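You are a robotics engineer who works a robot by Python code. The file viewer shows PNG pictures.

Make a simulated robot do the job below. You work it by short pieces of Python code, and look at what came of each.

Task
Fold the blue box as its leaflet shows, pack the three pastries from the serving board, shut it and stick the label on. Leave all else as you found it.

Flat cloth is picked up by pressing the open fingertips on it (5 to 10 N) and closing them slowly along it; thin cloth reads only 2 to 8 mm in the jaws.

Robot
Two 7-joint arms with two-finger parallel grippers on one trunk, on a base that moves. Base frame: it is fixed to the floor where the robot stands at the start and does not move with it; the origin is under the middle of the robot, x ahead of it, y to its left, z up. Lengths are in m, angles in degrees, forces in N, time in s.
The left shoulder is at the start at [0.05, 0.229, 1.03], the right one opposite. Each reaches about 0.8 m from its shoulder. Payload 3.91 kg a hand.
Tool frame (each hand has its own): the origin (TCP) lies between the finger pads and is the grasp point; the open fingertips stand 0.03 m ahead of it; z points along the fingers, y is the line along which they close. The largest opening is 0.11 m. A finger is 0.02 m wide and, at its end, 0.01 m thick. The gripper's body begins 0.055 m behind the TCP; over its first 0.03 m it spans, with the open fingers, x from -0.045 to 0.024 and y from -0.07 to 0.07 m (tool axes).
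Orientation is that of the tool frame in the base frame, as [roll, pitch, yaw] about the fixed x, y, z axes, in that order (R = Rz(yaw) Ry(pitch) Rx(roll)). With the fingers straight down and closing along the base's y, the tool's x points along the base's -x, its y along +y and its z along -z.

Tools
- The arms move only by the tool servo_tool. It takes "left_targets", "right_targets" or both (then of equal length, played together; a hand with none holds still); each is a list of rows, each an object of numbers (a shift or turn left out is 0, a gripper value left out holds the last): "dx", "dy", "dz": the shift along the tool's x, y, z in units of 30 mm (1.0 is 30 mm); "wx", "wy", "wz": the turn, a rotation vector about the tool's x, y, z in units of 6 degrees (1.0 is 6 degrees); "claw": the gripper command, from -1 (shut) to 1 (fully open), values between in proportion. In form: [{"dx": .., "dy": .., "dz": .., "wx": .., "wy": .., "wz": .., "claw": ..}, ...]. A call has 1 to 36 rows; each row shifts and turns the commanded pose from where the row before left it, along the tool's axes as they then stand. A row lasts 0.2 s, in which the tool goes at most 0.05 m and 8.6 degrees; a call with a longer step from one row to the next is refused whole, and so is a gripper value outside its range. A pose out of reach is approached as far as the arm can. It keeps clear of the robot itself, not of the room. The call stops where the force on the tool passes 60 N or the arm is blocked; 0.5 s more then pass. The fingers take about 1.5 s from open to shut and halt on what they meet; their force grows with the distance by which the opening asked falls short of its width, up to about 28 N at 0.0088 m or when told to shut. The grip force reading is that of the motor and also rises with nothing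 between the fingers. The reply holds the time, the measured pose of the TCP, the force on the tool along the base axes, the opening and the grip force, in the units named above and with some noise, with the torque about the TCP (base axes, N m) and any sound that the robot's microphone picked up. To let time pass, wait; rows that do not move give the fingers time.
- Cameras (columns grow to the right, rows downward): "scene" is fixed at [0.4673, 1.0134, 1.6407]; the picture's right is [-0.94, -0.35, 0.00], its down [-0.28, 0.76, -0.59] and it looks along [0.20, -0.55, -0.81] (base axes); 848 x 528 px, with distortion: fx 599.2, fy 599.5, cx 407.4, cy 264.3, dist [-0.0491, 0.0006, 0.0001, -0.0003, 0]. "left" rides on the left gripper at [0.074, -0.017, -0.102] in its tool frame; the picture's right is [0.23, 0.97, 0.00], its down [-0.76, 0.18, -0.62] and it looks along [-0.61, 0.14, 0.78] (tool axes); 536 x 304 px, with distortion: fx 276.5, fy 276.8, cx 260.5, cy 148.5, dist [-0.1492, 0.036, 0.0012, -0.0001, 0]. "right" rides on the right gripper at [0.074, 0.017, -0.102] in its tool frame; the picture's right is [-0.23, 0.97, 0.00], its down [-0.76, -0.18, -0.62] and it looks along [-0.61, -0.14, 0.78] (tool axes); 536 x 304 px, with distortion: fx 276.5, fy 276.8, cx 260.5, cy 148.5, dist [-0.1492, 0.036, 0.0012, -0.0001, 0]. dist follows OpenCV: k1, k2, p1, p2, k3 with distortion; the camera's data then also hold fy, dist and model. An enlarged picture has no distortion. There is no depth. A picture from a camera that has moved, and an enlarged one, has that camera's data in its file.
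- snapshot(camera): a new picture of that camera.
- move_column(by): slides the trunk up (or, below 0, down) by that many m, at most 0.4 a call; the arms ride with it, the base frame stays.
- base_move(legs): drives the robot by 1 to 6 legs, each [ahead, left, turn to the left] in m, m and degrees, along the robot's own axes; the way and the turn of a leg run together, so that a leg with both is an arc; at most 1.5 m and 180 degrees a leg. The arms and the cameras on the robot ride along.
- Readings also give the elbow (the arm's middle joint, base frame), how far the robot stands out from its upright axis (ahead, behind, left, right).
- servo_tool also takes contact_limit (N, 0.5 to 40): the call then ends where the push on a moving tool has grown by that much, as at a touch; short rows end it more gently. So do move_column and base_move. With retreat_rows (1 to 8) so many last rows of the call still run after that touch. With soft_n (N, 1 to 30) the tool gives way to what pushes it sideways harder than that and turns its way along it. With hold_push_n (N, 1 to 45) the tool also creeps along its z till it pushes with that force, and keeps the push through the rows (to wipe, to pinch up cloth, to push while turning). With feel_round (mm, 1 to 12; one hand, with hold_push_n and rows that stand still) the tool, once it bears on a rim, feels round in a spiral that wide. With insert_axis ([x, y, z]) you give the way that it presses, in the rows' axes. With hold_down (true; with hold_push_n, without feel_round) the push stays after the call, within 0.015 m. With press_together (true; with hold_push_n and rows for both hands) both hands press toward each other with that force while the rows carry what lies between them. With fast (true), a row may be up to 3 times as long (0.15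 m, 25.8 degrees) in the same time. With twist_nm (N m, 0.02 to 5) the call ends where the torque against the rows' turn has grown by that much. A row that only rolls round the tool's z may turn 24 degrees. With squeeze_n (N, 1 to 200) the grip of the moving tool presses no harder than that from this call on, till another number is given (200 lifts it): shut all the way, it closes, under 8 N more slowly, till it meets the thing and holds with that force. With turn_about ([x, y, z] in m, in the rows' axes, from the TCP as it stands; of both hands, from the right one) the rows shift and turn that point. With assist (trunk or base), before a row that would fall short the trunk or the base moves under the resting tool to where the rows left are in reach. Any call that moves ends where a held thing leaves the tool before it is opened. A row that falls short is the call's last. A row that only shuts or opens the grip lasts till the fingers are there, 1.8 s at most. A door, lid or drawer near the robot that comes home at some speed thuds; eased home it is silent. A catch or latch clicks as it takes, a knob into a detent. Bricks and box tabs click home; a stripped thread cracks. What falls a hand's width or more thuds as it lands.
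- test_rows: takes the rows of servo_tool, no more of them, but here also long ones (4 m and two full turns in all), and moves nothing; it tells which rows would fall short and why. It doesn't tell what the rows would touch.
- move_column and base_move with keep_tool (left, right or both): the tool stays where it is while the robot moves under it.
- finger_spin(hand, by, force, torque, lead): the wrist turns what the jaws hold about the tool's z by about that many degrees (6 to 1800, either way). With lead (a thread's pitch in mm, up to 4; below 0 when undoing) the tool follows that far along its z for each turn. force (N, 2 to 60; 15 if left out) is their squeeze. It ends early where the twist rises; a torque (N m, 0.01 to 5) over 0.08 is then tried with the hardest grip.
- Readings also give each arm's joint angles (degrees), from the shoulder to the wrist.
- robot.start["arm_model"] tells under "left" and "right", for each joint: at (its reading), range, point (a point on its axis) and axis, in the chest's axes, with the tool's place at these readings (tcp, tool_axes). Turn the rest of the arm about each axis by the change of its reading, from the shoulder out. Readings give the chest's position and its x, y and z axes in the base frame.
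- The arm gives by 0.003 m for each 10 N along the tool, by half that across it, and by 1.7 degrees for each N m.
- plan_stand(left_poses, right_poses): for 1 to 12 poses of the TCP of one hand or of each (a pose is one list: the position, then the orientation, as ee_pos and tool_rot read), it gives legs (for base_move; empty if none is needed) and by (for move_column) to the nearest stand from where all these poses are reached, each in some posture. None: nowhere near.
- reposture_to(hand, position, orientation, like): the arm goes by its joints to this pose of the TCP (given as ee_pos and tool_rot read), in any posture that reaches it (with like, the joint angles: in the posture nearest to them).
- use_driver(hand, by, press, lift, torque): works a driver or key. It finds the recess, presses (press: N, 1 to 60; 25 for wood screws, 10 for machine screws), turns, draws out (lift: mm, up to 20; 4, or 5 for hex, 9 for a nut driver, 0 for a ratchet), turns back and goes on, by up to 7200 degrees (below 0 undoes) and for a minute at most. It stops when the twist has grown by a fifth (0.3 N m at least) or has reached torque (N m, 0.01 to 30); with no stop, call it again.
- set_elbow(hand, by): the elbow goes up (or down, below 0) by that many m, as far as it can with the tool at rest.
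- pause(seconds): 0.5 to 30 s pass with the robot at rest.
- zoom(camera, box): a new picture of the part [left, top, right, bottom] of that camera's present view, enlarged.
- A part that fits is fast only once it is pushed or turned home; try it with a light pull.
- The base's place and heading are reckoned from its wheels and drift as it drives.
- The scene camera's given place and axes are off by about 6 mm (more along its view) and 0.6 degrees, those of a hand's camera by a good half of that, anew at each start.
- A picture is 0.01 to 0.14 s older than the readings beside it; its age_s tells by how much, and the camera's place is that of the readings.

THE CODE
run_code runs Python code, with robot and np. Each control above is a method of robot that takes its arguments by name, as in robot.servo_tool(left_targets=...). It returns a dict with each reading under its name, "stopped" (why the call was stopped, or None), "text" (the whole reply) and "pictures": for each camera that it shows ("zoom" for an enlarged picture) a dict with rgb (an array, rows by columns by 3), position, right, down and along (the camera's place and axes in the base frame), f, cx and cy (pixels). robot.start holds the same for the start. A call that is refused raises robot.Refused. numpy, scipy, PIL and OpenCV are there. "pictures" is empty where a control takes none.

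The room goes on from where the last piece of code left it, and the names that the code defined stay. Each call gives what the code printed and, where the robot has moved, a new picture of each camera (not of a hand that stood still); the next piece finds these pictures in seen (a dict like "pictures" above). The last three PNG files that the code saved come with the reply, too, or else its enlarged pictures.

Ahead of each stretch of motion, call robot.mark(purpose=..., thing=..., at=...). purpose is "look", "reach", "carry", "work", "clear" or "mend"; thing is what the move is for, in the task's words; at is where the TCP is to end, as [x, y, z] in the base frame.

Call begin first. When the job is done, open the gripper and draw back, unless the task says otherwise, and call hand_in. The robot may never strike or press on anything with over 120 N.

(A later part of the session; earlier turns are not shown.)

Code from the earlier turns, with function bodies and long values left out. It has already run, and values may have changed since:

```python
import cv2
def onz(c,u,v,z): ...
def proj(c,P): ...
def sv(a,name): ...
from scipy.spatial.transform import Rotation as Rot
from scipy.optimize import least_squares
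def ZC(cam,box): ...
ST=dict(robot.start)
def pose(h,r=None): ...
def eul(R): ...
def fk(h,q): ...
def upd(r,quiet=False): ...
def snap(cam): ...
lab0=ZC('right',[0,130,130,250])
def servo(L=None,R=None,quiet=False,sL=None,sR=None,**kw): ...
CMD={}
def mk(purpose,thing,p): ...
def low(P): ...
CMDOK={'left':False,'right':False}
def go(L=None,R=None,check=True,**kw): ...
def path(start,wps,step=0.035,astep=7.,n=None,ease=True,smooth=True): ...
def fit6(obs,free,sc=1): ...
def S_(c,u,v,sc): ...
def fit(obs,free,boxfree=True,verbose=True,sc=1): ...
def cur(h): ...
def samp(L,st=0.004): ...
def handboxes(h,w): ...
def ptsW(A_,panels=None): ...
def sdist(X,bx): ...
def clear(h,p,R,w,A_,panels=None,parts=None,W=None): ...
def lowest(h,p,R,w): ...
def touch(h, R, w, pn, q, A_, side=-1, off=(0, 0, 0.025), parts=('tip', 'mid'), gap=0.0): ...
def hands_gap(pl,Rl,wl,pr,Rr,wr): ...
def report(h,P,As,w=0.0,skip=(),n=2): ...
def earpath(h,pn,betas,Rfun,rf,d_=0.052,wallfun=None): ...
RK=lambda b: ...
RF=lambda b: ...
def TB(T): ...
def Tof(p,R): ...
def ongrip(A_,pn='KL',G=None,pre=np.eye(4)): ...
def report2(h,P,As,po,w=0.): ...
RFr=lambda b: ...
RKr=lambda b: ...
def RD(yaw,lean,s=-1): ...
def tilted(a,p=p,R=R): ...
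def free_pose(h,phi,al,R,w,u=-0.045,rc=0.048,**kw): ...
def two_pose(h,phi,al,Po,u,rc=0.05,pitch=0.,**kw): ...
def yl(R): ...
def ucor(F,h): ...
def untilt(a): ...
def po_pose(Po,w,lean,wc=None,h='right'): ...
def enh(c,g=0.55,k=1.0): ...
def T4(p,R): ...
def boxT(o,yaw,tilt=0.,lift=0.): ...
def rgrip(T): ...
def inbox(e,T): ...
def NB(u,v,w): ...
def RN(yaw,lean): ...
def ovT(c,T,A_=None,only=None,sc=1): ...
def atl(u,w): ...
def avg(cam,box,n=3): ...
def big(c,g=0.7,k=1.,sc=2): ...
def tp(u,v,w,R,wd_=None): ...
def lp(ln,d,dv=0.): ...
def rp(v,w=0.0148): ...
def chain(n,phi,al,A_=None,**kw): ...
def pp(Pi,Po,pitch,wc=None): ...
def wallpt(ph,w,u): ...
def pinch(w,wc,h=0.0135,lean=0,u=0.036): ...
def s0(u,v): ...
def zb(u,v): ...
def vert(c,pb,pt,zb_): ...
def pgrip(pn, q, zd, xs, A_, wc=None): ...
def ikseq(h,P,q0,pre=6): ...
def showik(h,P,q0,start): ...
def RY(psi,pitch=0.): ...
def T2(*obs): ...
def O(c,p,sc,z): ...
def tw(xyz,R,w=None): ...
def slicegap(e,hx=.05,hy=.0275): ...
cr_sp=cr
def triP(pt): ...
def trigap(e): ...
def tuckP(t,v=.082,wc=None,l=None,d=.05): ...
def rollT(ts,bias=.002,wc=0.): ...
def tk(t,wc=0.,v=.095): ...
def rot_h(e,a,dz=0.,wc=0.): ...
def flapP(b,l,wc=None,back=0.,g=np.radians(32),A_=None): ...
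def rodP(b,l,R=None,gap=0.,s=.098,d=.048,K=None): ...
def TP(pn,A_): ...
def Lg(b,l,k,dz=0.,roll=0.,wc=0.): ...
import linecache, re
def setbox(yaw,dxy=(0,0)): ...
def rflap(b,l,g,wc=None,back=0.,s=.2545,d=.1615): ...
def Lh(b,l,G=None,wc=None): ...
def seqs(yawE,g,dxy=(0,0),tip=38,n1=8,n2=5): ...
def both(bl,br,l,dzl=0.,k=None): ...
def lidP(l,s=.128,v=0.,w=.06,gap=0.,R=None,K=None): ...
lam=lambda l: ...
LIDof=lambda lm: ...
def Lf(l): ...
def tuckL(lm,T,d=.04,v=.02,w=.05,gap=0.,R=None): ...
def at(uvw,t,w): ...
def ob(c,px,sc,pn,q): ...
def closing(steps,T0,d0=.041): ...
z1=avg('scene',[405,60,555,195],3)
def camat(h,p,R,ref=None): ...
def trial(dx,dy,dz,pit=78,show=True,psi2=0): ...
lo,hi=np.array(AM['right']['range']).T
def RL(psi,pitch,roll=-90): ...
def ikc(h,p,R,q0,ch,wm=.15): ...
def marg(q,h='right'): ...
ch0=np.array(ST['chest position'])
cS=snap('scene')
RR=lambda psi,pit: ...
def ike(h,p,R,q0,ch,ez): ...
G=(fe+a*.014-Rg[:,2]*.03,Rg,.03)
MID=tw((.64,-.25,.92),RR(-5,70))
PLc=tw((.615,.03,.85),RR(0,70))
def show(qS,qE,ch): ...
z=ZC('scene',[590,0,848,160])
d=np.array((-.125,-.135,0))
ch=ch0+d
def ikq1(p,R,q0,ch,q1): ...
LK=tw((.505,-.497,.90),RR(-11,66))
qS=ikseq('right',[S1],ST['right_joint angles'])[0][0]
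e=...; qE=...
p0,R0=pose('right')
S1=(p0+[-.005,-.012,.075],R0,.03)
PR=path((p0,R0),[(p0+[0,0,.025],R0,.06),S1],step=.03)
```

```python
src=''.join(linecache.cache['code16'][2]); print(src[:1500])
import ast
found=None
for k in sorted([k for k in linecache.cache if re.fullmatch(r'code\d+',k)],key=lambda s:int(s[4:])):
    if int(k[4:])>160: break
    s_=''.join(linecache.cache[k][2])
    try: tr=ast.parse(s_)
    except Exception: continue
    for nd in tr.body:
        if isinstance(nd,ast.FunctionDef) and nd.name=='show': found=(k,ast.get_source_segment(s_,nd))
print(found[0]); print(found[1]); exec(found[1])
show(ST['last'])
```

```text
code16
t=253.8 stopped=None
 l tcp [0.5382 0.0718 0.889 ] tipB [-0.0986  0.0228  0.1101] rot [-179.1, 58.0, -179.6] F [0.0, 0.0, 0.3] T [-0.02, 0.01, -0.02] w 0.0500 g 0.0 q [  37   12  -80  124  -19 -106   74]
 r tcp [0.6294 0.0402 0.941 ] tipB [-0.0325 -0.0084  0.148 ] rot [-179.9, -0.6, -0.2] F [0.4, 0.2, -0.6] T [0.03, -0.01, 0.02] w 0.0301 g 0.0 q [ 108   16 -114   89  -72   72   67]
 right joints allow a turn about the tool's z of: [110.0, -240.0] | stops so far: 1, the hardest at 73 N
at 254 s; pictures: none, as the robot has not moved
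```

```python
box_r0=avg('right',[0,0,536,304],2); box_s0=avg('scene',[405,50,545,195],3)
d=np.array((-.125,-.135,0))
mk('reach','label',pose('right')[0]+d)
r=upd(robot.base_move(legs=[[float(d[0]),float(d[1]),0.]]))
print(ST['robot x, y, heading'],ST['chest position'])
CMDOK['left']=CMDOK['right']=False
chest=ch=np.array(ST['chest position'])
qS=np.array(ST['right_joint angles']); qE,e=ikq1(LK[0],LK[1],np.array([45,90,-78,120,-12,-40,16.]),ch,45)
print(qE.round(),e)
for t in np.linspace(0,1,9):
    q=qS+(qE-qS)*t; x,Rm,pts=fk('right',q); x=x+ch
    print(round(t,2),(x+Rm[:,2]*.03).round(3),Rm[:,2].round(2),'elbow',(pts[3]+ch).round(2),'low %.3f'%lowest('right',x,Rm,.03)[0],hands_gap(*pose('left'),.05,x,Rm,.03)[0])
```

```text
t=255.7 stopped=None
 l tcp [ 0.414  -0.0623  0.8892] tipB [-0.2227 -0.1114  0.1103] rot [-179.2, 57.9, -179.6] F [-0.2, -0.5, -0.2] T [0.01, -0.05, 0.01] w 0.0500 g 0.2 q [  37   12  -80  124  -19 -106   74]
 r tcp [ 0.5051 -0.0951  0.9412] tipB [-0.1568 -0.1438  0.1482] rot [-179.9, -0.5, -0.3] F [0.6, 0.1, -0.6] T [0.02, 0.0, 0.01] w 0.0301 g 0.0 q [ 108   16 -114   89  -72   72   67]
 stops so far: 1, the hardest at 73 N
[0.0344, -0.0566, -0.2] [0.0319, -0.0539, 1.1327]
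[ 45.  94. -78. 124. -13. -41.  16.] 4.998148552224636e-14
0.0 [ 0.506 -0.093  0.912] [ 0.01  0.   -1.  ] elbow [ 0.37 -0.35  1.22] low 0.152 0.061
0.12 [ 0.483 -0.062  0.896] [-0.1   0.37 -0.92] elbow [ 0.37 -0.4   1.18] low 0.126 0.029
0.25 [ 0.483 -0.049  0.904] [-0.07  0.67 -0.74] elbow [ 0.35 -0.45  1.14] low 0.126 0.032
0.38 [ 0.503 -0.064  0.92 ] [ 0.1   0.85 -0.52] elbow [ 0.31 -0.49  1.11] low 0.137 0.047
0.5 [ 0.534 -0.112  0.93 ] [ 0.35  0.87 -0.36] elbow [ 0.27 -0.53  1.09] low 0.140 0.078
0.62 [ 0.561 -0.189  0.928] [ 0.62  0.74 -0.28] elbow [ 0.22 -0.55  1.08] low 0.130 0.134
0.75 [ 0.569 -0.287  0.917] [ 0.83  0.49 -0.28] elbow [ 0.17 -0.58  1.08] low 0.120 0.188
0.88 [ 0.55  -0.394  0.904] [ 0.92  0.17 -0.34] elbow [ 0.12 -0.59  1.1 ] low 0.114 0.247
1.0 [ 0.505 -0.497  0.9  ] [ 0.9  -0.17 -0.41] elbow [ 0.08 -0.59  1.14] low 0.117 0.293
at 256 s; pictures: scene, right, left, 836_zoom.png, 837_zoom.png, 838_zoom.png
```

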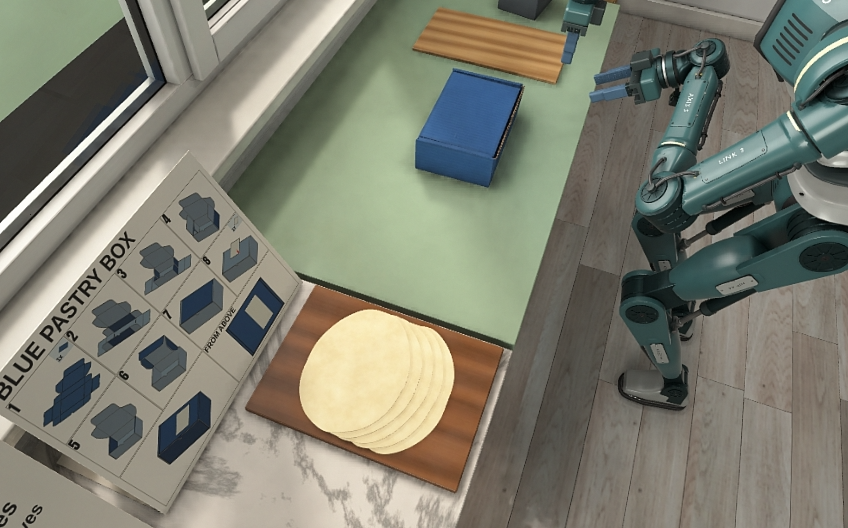

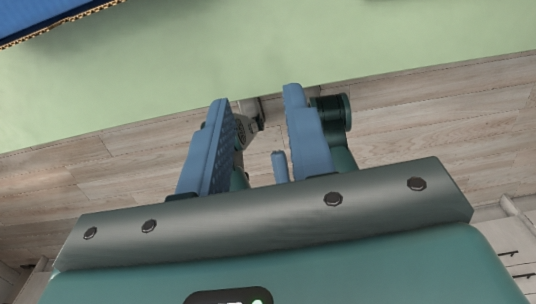

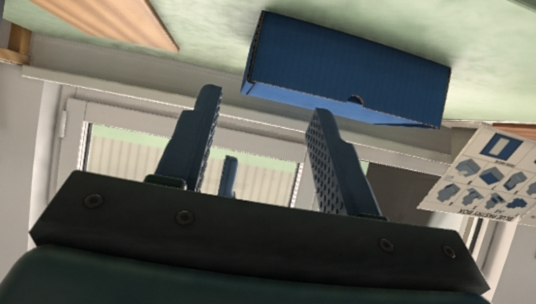

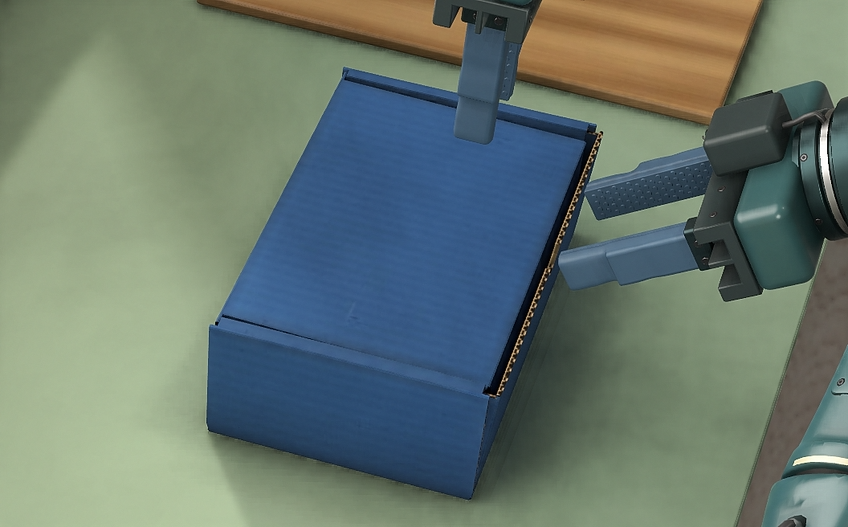

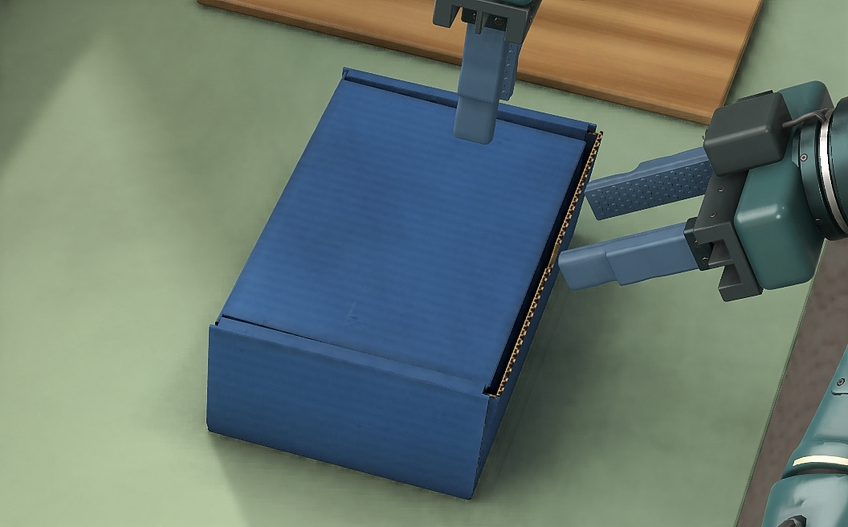

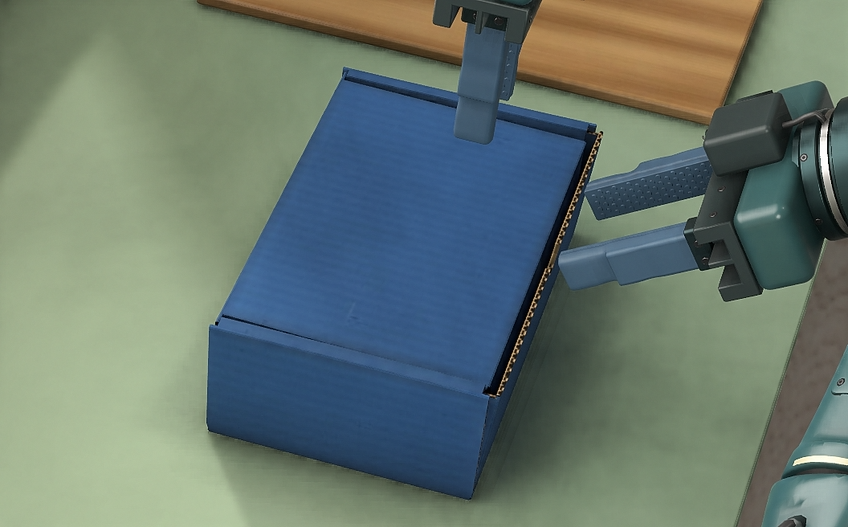

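```python
best=None
for q1 in(45,60,75):
    qE,e=ikq1(LK[0],LK[1],np.array([q1,92,-q1-33,122,-12,-40,14.]),ch,q1)
    g=min(hands_gap(*pose('left'),.05,fk('right',qS+(qE-qS)*t)[0]+ch,fk('right',qS+(qE-qS)*t)[1],.03)[0] for t in np.linspace(0,1,21))
    print(q1,qE.round(),g)
qE,e=ikq1(LK[0],LK[1],np.array([60,92,-93,122,-12,-40,14.]),ch,60)
mk('reach','label',LK[0])
r=upd(robot.reposture_to(hand='right',position=[float(x) for x in LK[0]],orientation=[float(x) for x in eul(LK[1])],like=[float(x) for x in qE]))
print(ST['right_elbow'])
la=snap('right'); sv(big(la,.9),'o1.png')
lz=avg('right',[190,0,370,130],3); sv(big(lz,.9),'o2.png')
```

```text
45 [ 45.  94. -78. 124. -13. -41.  16.] 0.027
60 [ 60.  94. -92. 124. -12. -41.  15.] 0.031
75 [  75.   94. -107.  124.  -11.  -41.   13.] 0.039
t=259.5 stopped=None
 l tcp [ 0.4136 -0.0627  0.8893] tipB [-0.2231 -0.1117  0.1104] rot [-179.3, 58.0, -179.6] F [0.7, -0.5, -0.5] T [0.02, -0.02, 0.01] w 0.0500 g 0.0 q [  37   13  -80  123  -19 -106   74]
 r tcp [ 0.4784 -0.4918  0.9125] tipB [-0.1566 -0.5458  0.1372] rot [-114.2, -0.1, -101.0] F [0.3, -1.2, -0.1] T [-0.01, 0.0, -0.03] w 0.0301 g 0.0 q [ 66  93 -98 124 -11 -41  14]
 stops so far: 1, the hardest at 73 N
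[0.0792, -0.5937, 1.1337]
at 260 s; pictures: scene, right, o1.png, o2.png
```

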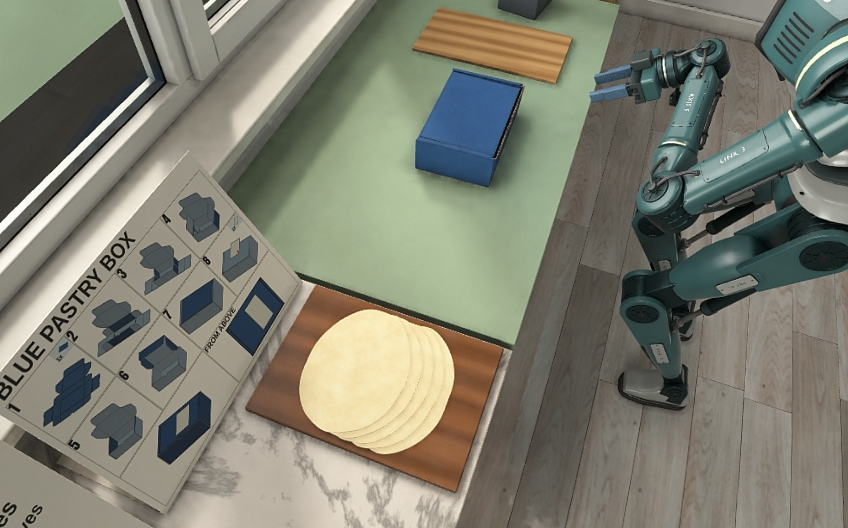

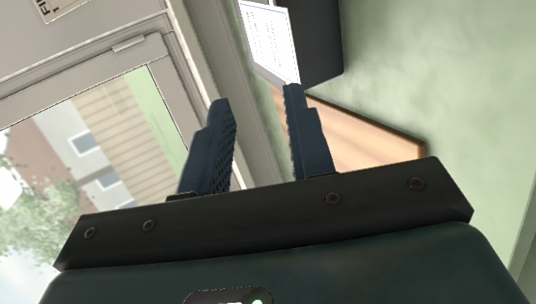

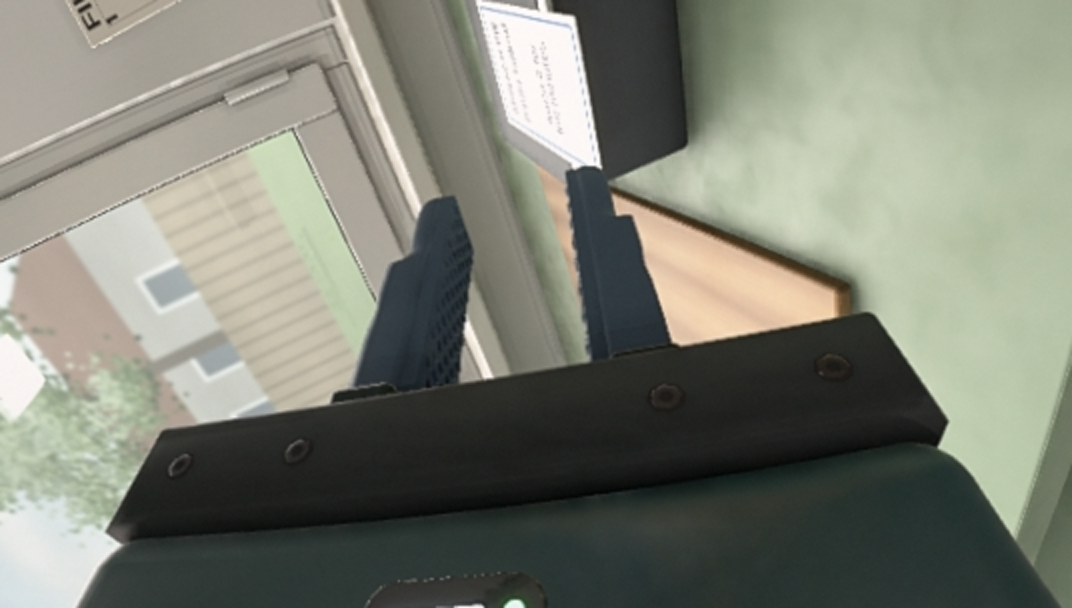

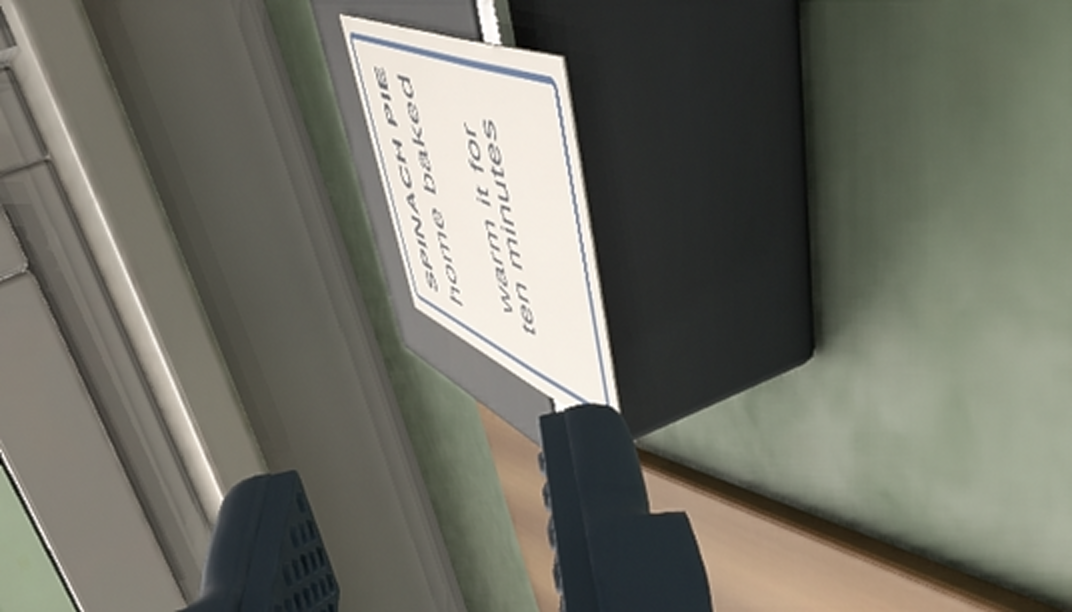

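```python
print('far-left',T2((lab0,(225,431),2),(cr_sp,(74,403),2),(lz,(415,306),2)))
print('disp top back-left',T2((lab0,(343,471),2),(cr_sp,(155,425),2),(lz,(404,345),2)))
print('disp top front-left',T2((lab0,(107,245),2),(lz,(635,444),2)))
print('base front-left',O(lz,(813,359),2,.76),'base front far right',O(lz,(799,2),2,.76), 'old',O(lab0,(300,85),2,.76))
print(lz['position'])
for zt in(.828,.832,.836,.840,.844):
    fr,nr,fl,ne=[O(lz,p_,2,zt) for p_ in((340,15),(565,56),(415,306),(619,405))]
    e1=fr-nr; e2=fl-fr; e3=ne-nr
    print(zt,nr.round(4),fr.round(4),fl.round(4),'len %.4f wid %.4f'%(np.linalg.norm(e1),np.linalg.norm(e2)),'yaw %.1f %.1f %.1f'%(np.degrees(np.arctan2(e1[1],e1[0])),np.degrees(np.arctan2(e2[1],e2[0]))-90,np.degrees(np.arctan2(e3[1],e3[0]))-90))
lz2=avg('right',[255,0,315,45],3); sv(big(lz2,.7),'o2.png')
zs=avg('scene',[480,0,570,40],3); sv(big(zs,.6,sc=1.3),'o1.png')
```

```text
far-left (array([ 0.6975, -0.4862,  0.8352]), [0.0009, 0.0006, 0.0011])
disp top back-left (array([ 0.7259, -0.4714,  0.8333]), [0.0008, 0.001, 0.0017])
disp top front-left (array([ 0.6203, -0.4533,  0.8242]), [0.0067, 0.0067])
base front-left [ 0.627  -0.4487  0.76  ] base front far right [ 0.6094 -0.5304  0.76  ] old [ 0.623  -0.4513  0.76  ]
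[ 0.3589 -0.5468  0.9387]
0.828 [ 0.5852 -0.5378  0.828 ] [ 0.708  -0.5613  0.828 ] [ 0.725  -0.4817  0.828 ] len 0.1251 wid 0.0813 yaw -10.8 -12.0 -12.0
0.832 [ 0.577  -0.5381  0.832 ] [ 0.6954 -0.5608  0.832 ] [ 0.7118 -0.4841  0.832 ] len 0.1206 wid 0.0784 yaw -10.8 -12.0 -12.0
0.836 [ 0.5688 -0.5384  0.836 ] [ 0.6828 -0.5602  0.836 ] [ 0.6985 -0.4864  0.836 ] len 0.1160 wid 0.0755 yaw -10.8 -12.0 -12.0
0.84 [ 0.5606 -0.5387  0.84  ] [ 0.6702 -0.5597  0.84  ] [ 0.6853 -0.4888  0.84  ] len 0.1115 wid 0.0725 yaw -10.8 -12.0 -12.0
0.844 [ 0.5525 -0.5391  0.844 ] [ 0.6575 -0.5592  0.844 ] [ 0.6721 -0.4911  0.844 ] len 0.1070 wid 0.0696 yaw -10.8 -12.0 -12.0
at 260 s; pictures: o2.png, o1.png
```

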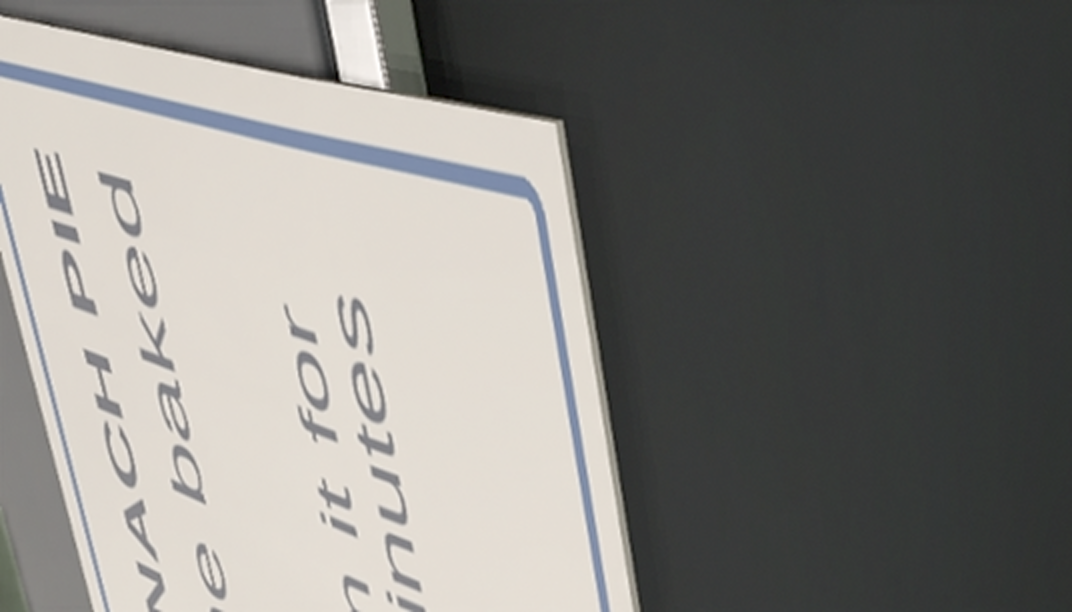

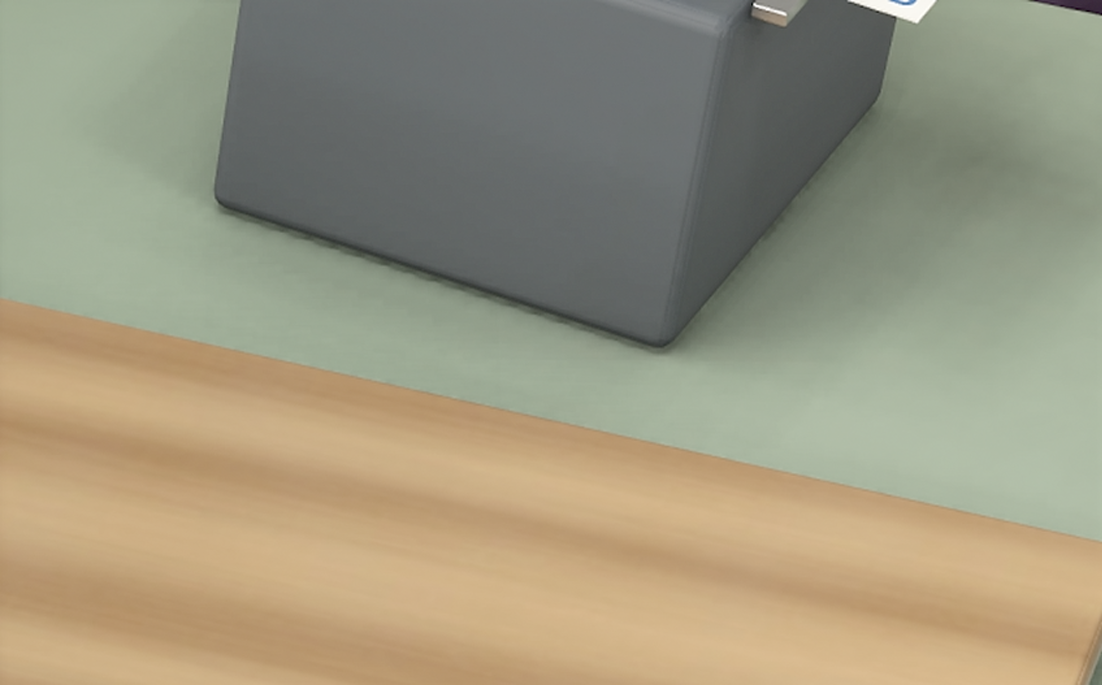

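```python
psiL=-11.5; a=np.array([np.cos(np.radians(psiL)),np.sin(np.radians(psiL)),0]); b=np.array([-a[1],a[0],0])
nr=np.array([.5695,-.5384,.8355]); fe=nr+b*.0378; print(fe)
Rg=RR(psiL,86); G=(fe+a*.016-[0,0,.0006]-Rg[:,2]*.0298,Rg,.03); print(lowest('right',*G))
p0,R0=pose('right')
PR=path((p0,R0),[(G[0]-a*.04+[0,0,.006],RR(psiL,83),.03),(G[0]-a*.018,Rg,.03),G],step=.018,astep=5)
for e in PR: print((e[0]+e[1][:,2]*.03).round(3),round(lowest('right',*e)[0],3))
mk('reach','label',G[0])
r=go(R=PR)
lb=snap('right'); sv(big(lb,.7),'o1.png')
lz3=avg('right',[200,0,330,150],3); sv(big(lz3,.6),'o2.png')
```

```text
[ 0.577  -0.5014  0.8355]
(np.float64(0.020961505957912352), 'rail')
[ 0.507 -0.497  0.892] 0.109
[ 0.513 -0.497  0.879] 0.091
[ 0.52  -0.496  0.866] 0.073
[ 0.53  -0.496  0.854] 0.056
[ 0.542 -0.496  0.845] 0.041
[ 0.555 -0.497  0.839] 0.029
[ 0.57  -0.5    0.835] 0.022
[ 0.586 -0.503  0.835] 0.021
[ 0.593 -0.505  0.835] 0.021
t=261.9 stopped=None
 l tcp [ 0.4135 -0.0627  0.8893] tipB [-0.2232 -0.1117  0.1104] rot [-179.3, 58.0, -179.6] F [0.6, 0.0, -1.0] T [-0.01, 0.02, 0.02] w 0.0500 g 0.0 q [  37   13  -80  123  -19 -106   74]
 r tcp [ 0.5639 -0.4969  0.8389] tipB [-0.0686 -0.5516  0.0739] rot [-93.9, 0.0, -101.6] F [-0.6, 0.3, 0.0] T [0.04, 0.0, 0.03] w 0.0301 g 0.0 q [  55   69 -102   94  -50  -56   50]
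 right joints allow a turn about the tool's z of: [130.0, -230.0] | stops so far: 1, the hardest at 73 N
  miss right [0.3 1.7 1.9] mm 0.1 deg
at 262 s; pictures: scene, right, o1.png, o2.png
```

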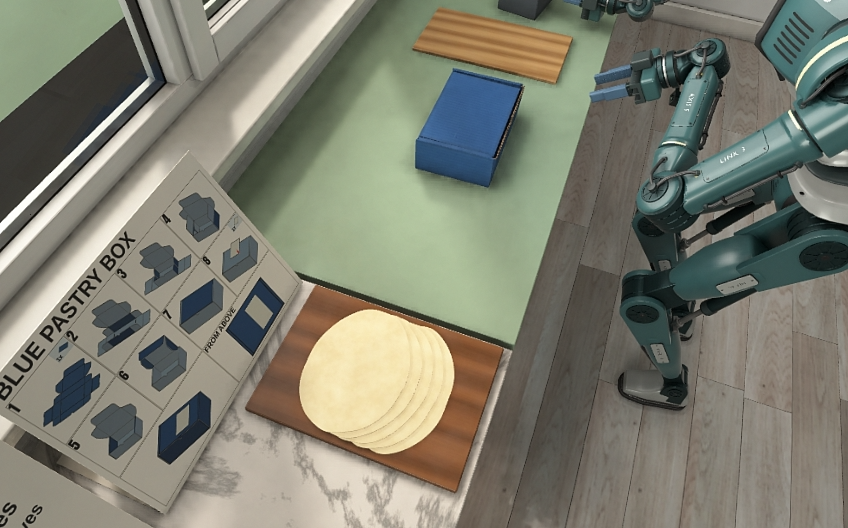

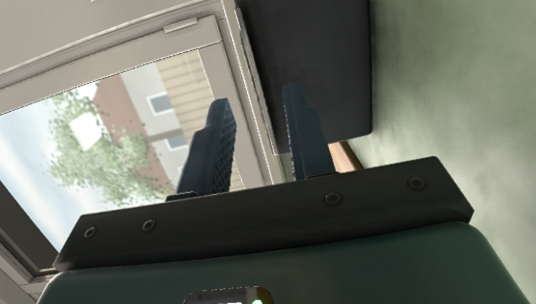

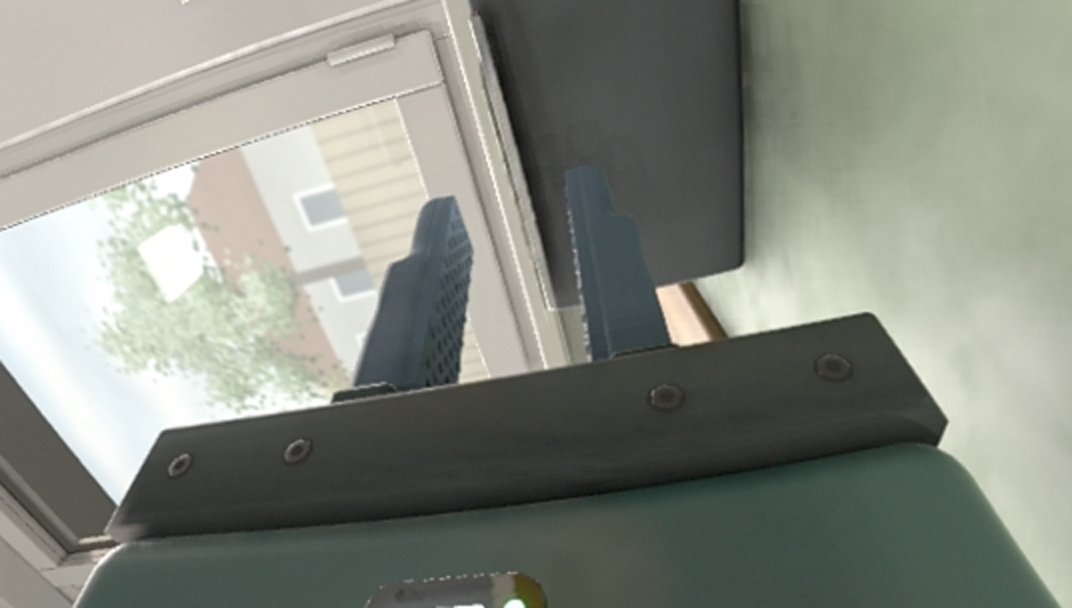

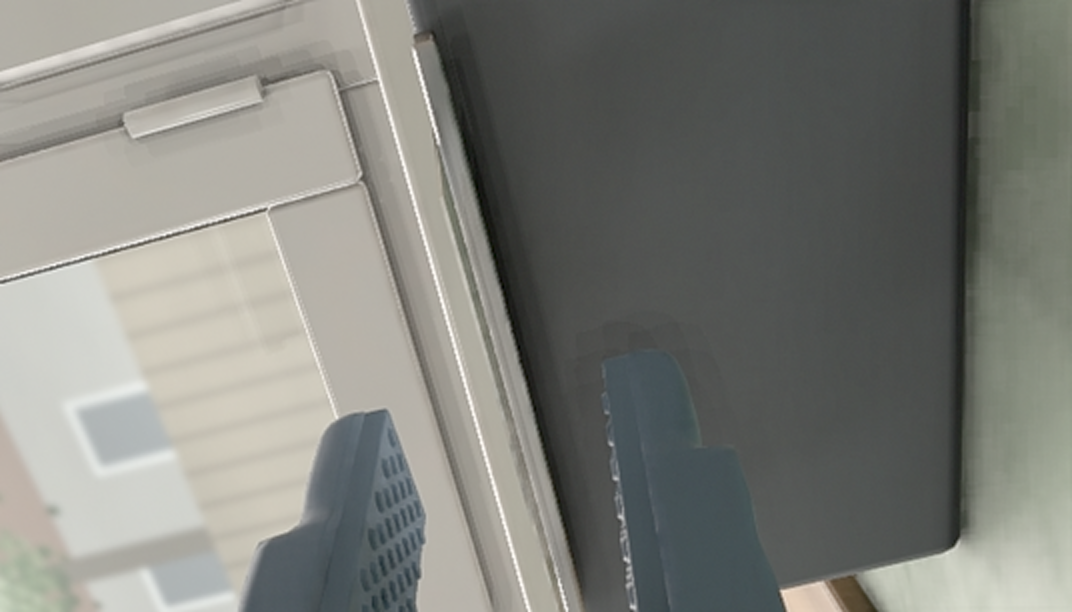

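```python
def draw(c,pts,sc=2,g=.7,col=(255,40,40),im=None,step=.004,closed=True):
    im=np.ascontiguousarray(big(c,g,sc=sc).astype(np.uint8)) if im is None else im
    pts=list(pts)
    for p_,q_ in zip(pts,pts[1:]+pts[:1] if closed else pts[1:]):
        X=np.linspace(p_,q_,max(2,int(np.linalg.norm(p_-q_)/step)))
        for u in (proj(c,X)+.5)*sc-.5:
            if abs(u).max()<5000: cv2.circle(im,(int(round(u[0])),int(round(u[1]))),1,col,-1)
    return im
LC=np.array([nr,nr+a*.116,nr+a*.116+b*.0755,nr+b*.0755])
lz4=avg('right',[225,25,295,120],5); lz5=avg('right',[240,100,310,190],5)
print((proj(lz4,LC)*2).round(),(proj(lz5,LC)*2).round(),lz4['position'])
sv(big(lz4,.9),'o1.png'); sv(draw(lz4,LC,g=.9),'o2.png'); sv(draw(lz5,LC,g=.9),'o3.png')
```

```text
[[ 409.  171.]
 [ 401. -134.]
 [ 543.  406.]
 [ 627.  920.]] [[ 294. -346.]
 [ 286. -678.]
 [ 441.  -88.]
 [ 532.  474.]] [ 0.4405 -0.5517  0.8251]
at 262 s; pictures: o1.png, o2.png, o3.png
```

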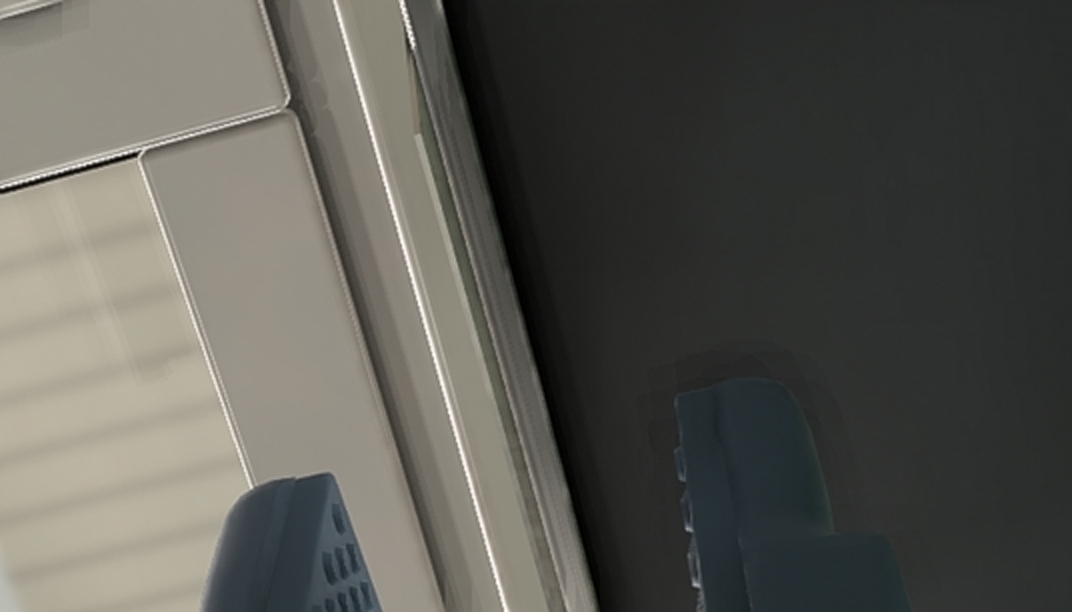

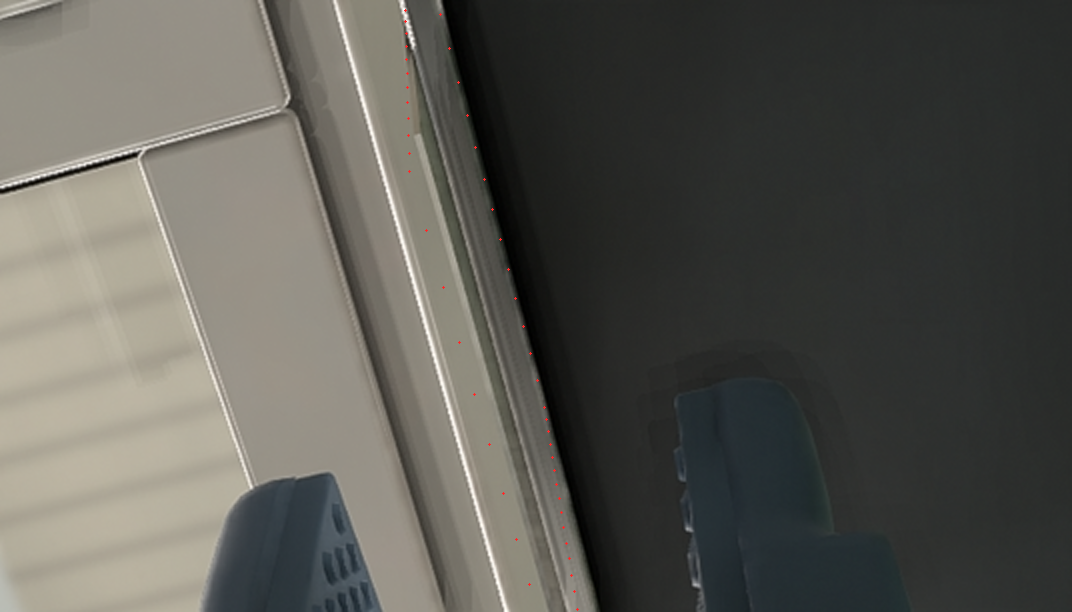

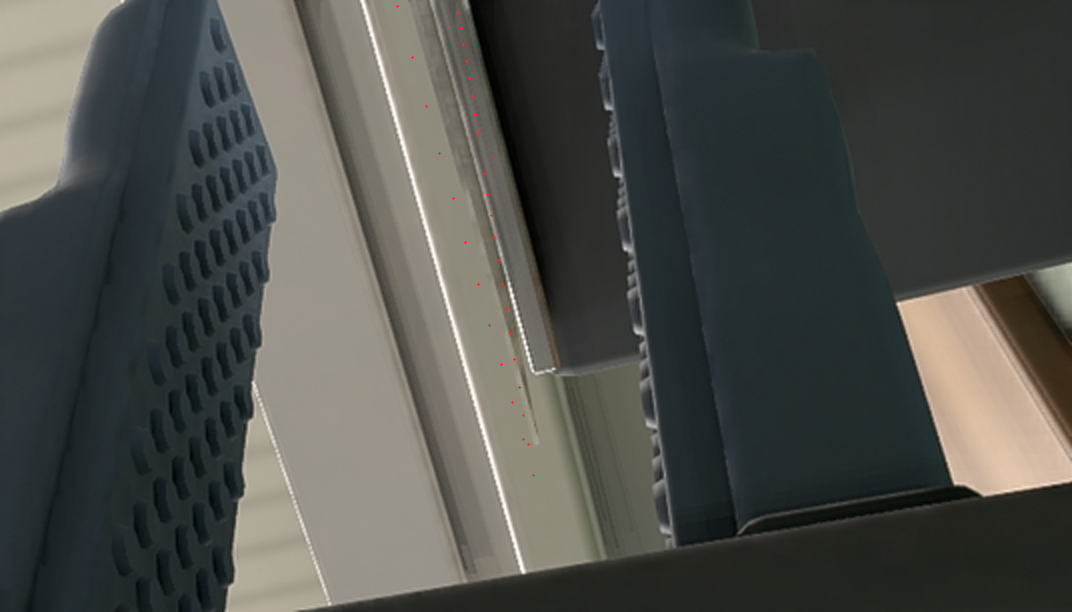

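```python
nr2,res=T2((lz,(565,56),2),(lz4,(415,135),2)); print(nr2,res)
print(T2((lz2,(561,120),2),(lz4,(415,135),2)))
# near-left corner: on the ray, 0.0755 from near-right
c=lz5; X0=c['position']; dvec=O(c,(536,444),2,.84)-X0
ts=np.linspace(.3,1.5,2000); Xs=X0+ts[:,None]*dvec; i=np.argmin(abs((Xs-nr2)@b-.0755)); print(Xs[i],(Xs[i]-nr2)@a)
p,R=pose('right'); print('tool frame',((nr2-p)@R).round(4),((Xs[i]-p)@R).round(4))
```

```text
[ 0.5721 -0.5393  0.8345] [0.0011, 0.0011]
(array([ 0.5724, -0.5393,  0.8346]), [0.0011, 0.0011])
[ 0.5879 -0.4655  0.8347] 0.0007788669098653237
tool frame [0.0399 0.0033 0.0168] [-0.0356  0.003   0.0174]
at 262 s; pictures: none, as the robot has not moved
```

```python
pc,Rc=CMD['right']; tipc=pc+Rc[:,2]*.0298+Rc@[.0015,.0025,.002]; Rn=RR(psiL,87)
Gc=(tipc-Rn[:,2]*.0298,Rn)
mk('reach','label',Gc[0])
r=servo(R=[Gc+(.02,),Gc+(0.,),Gc+(0.,),Gc+(0.,)],sR=CMD['right'])
print(r.get('right_mean force'))
lz4=avg('right',[225,25,295,120],3); sv(big(lz4,.9),'o1.png')
zs2=avg('scene',[480,0,570,40],2); sv(big(zs2,.6,sc=1.3),'o2.png')
```

```text
t=263.2 stopped=None
 l tcp [ 0.413  -0.0623  0.8888] tipB [-0.2237 -0.1114  0.1099] rot [-179.2, 58.0, -179.6] F [0.4, 0.8, -0.1] T [-0.01, -0.01, -0.03] w 0.0500 g 0.1 q [  37   13  -80  123  -19 -106   74]
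 r tcp [ 0.5657 -0.4971  0.8379] tipB [-0.0667 -0.5518  0.0738] rot [-92.1, 0.2, -101.5] F [-1.5, 0.6, 4.2] T [-0.1, -0.19, -0.03] w 0.0005 g 27.9 q [  55   68 -101   92  -52  -57   52]
 right joints allow a turn about the tool's z of: [120.0, -230.0] | stops so far: 1, the hardest at 73 N
  miss right [0.7 3.3 4.1] mm 0.9 deg
[-1.23, 0.65, 4.34]
at 263 s; pictures: scene, right, o1.png, o2.png
```

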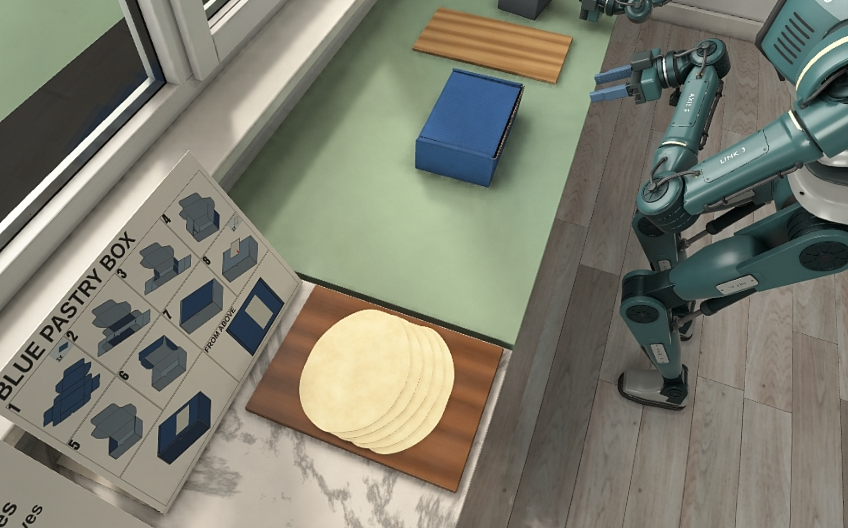

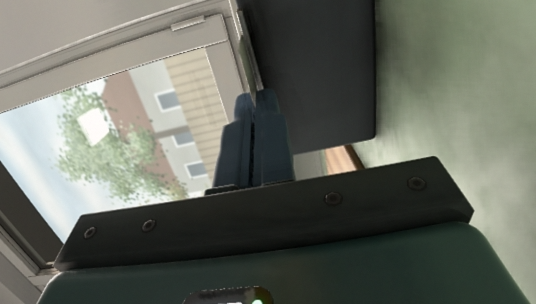

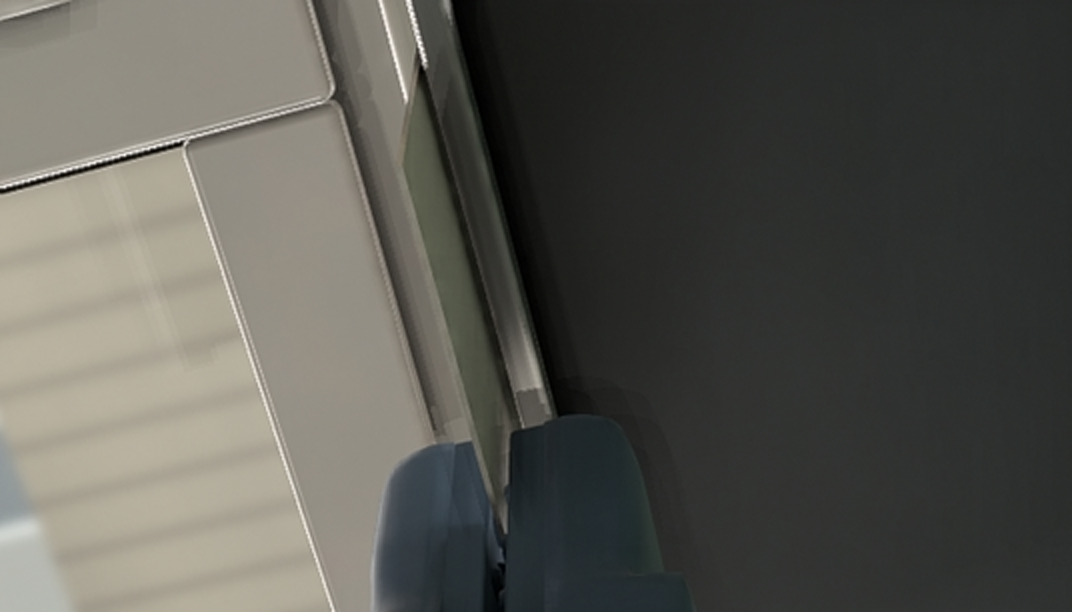

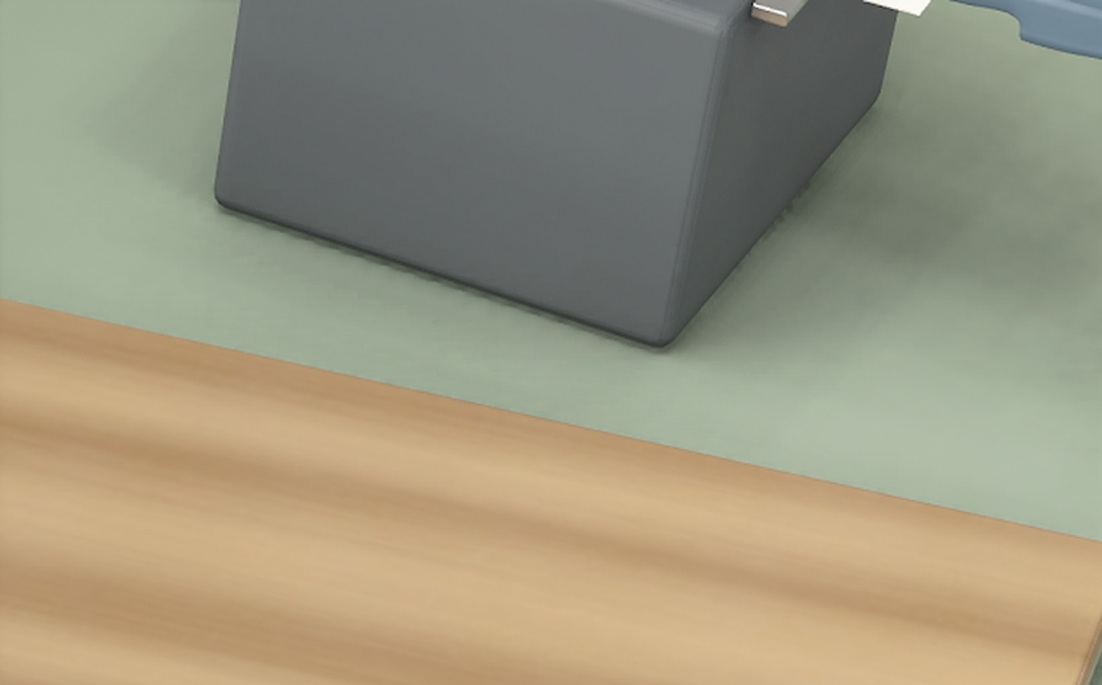

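```python
pc,Rc=CMD['right']
PR=[(pc-a*x+[0,0,z_],Rc,0.) for x,z_ in((.001,.005),(.003,.010),(.006,.015),(.010,.020),(.014,.025))]
mk('carry','label',PR[-1][0])
r=servo(R=PR,sR=CMD['right'],contact_limit=14)
lz4=avg('right',[205,0,315,130],3); sv(big(lz4,.8),'o1.png')
zs2=avg('scene',[480,0,570,40],2); sv(big(zs2,.6,sc=1.3),'o2.png')
```

```text
t=264.9 stopped=None
 l tcp [ 0.4134 -0.0626  0.8887] tipB [-0.2233 -0.1116  0.1098] rot [-179.3, 58.0, -179.6] F [0.0, 0.0, 0.2] T [0.01, 0.04, 0.02] w 0.0500 g 0.0 q [  37   13  -80  123  -19 -106   74]
 r tcp [ 0.5514 -0.4967  0.8582] tipB [-0.0811 -0.5514  0.0937] rot [-92.8, 0.1, -101.5] F [-0.4, -0.2, 0.7] T [0.02, -0.03, 0.02] w 0.0005 g 27.9 q [  56   72 -101   99  -50  -56   48]
 right joints allow a turn about the tool's z of: [130.0, -230.0] | stops so far: 1, the hardest at 73 N
  miss right [ 0.1  1.  -0.6] mm 0.2 deg
at 265 s; pictures: scene, right, o1.png, o2.png
```

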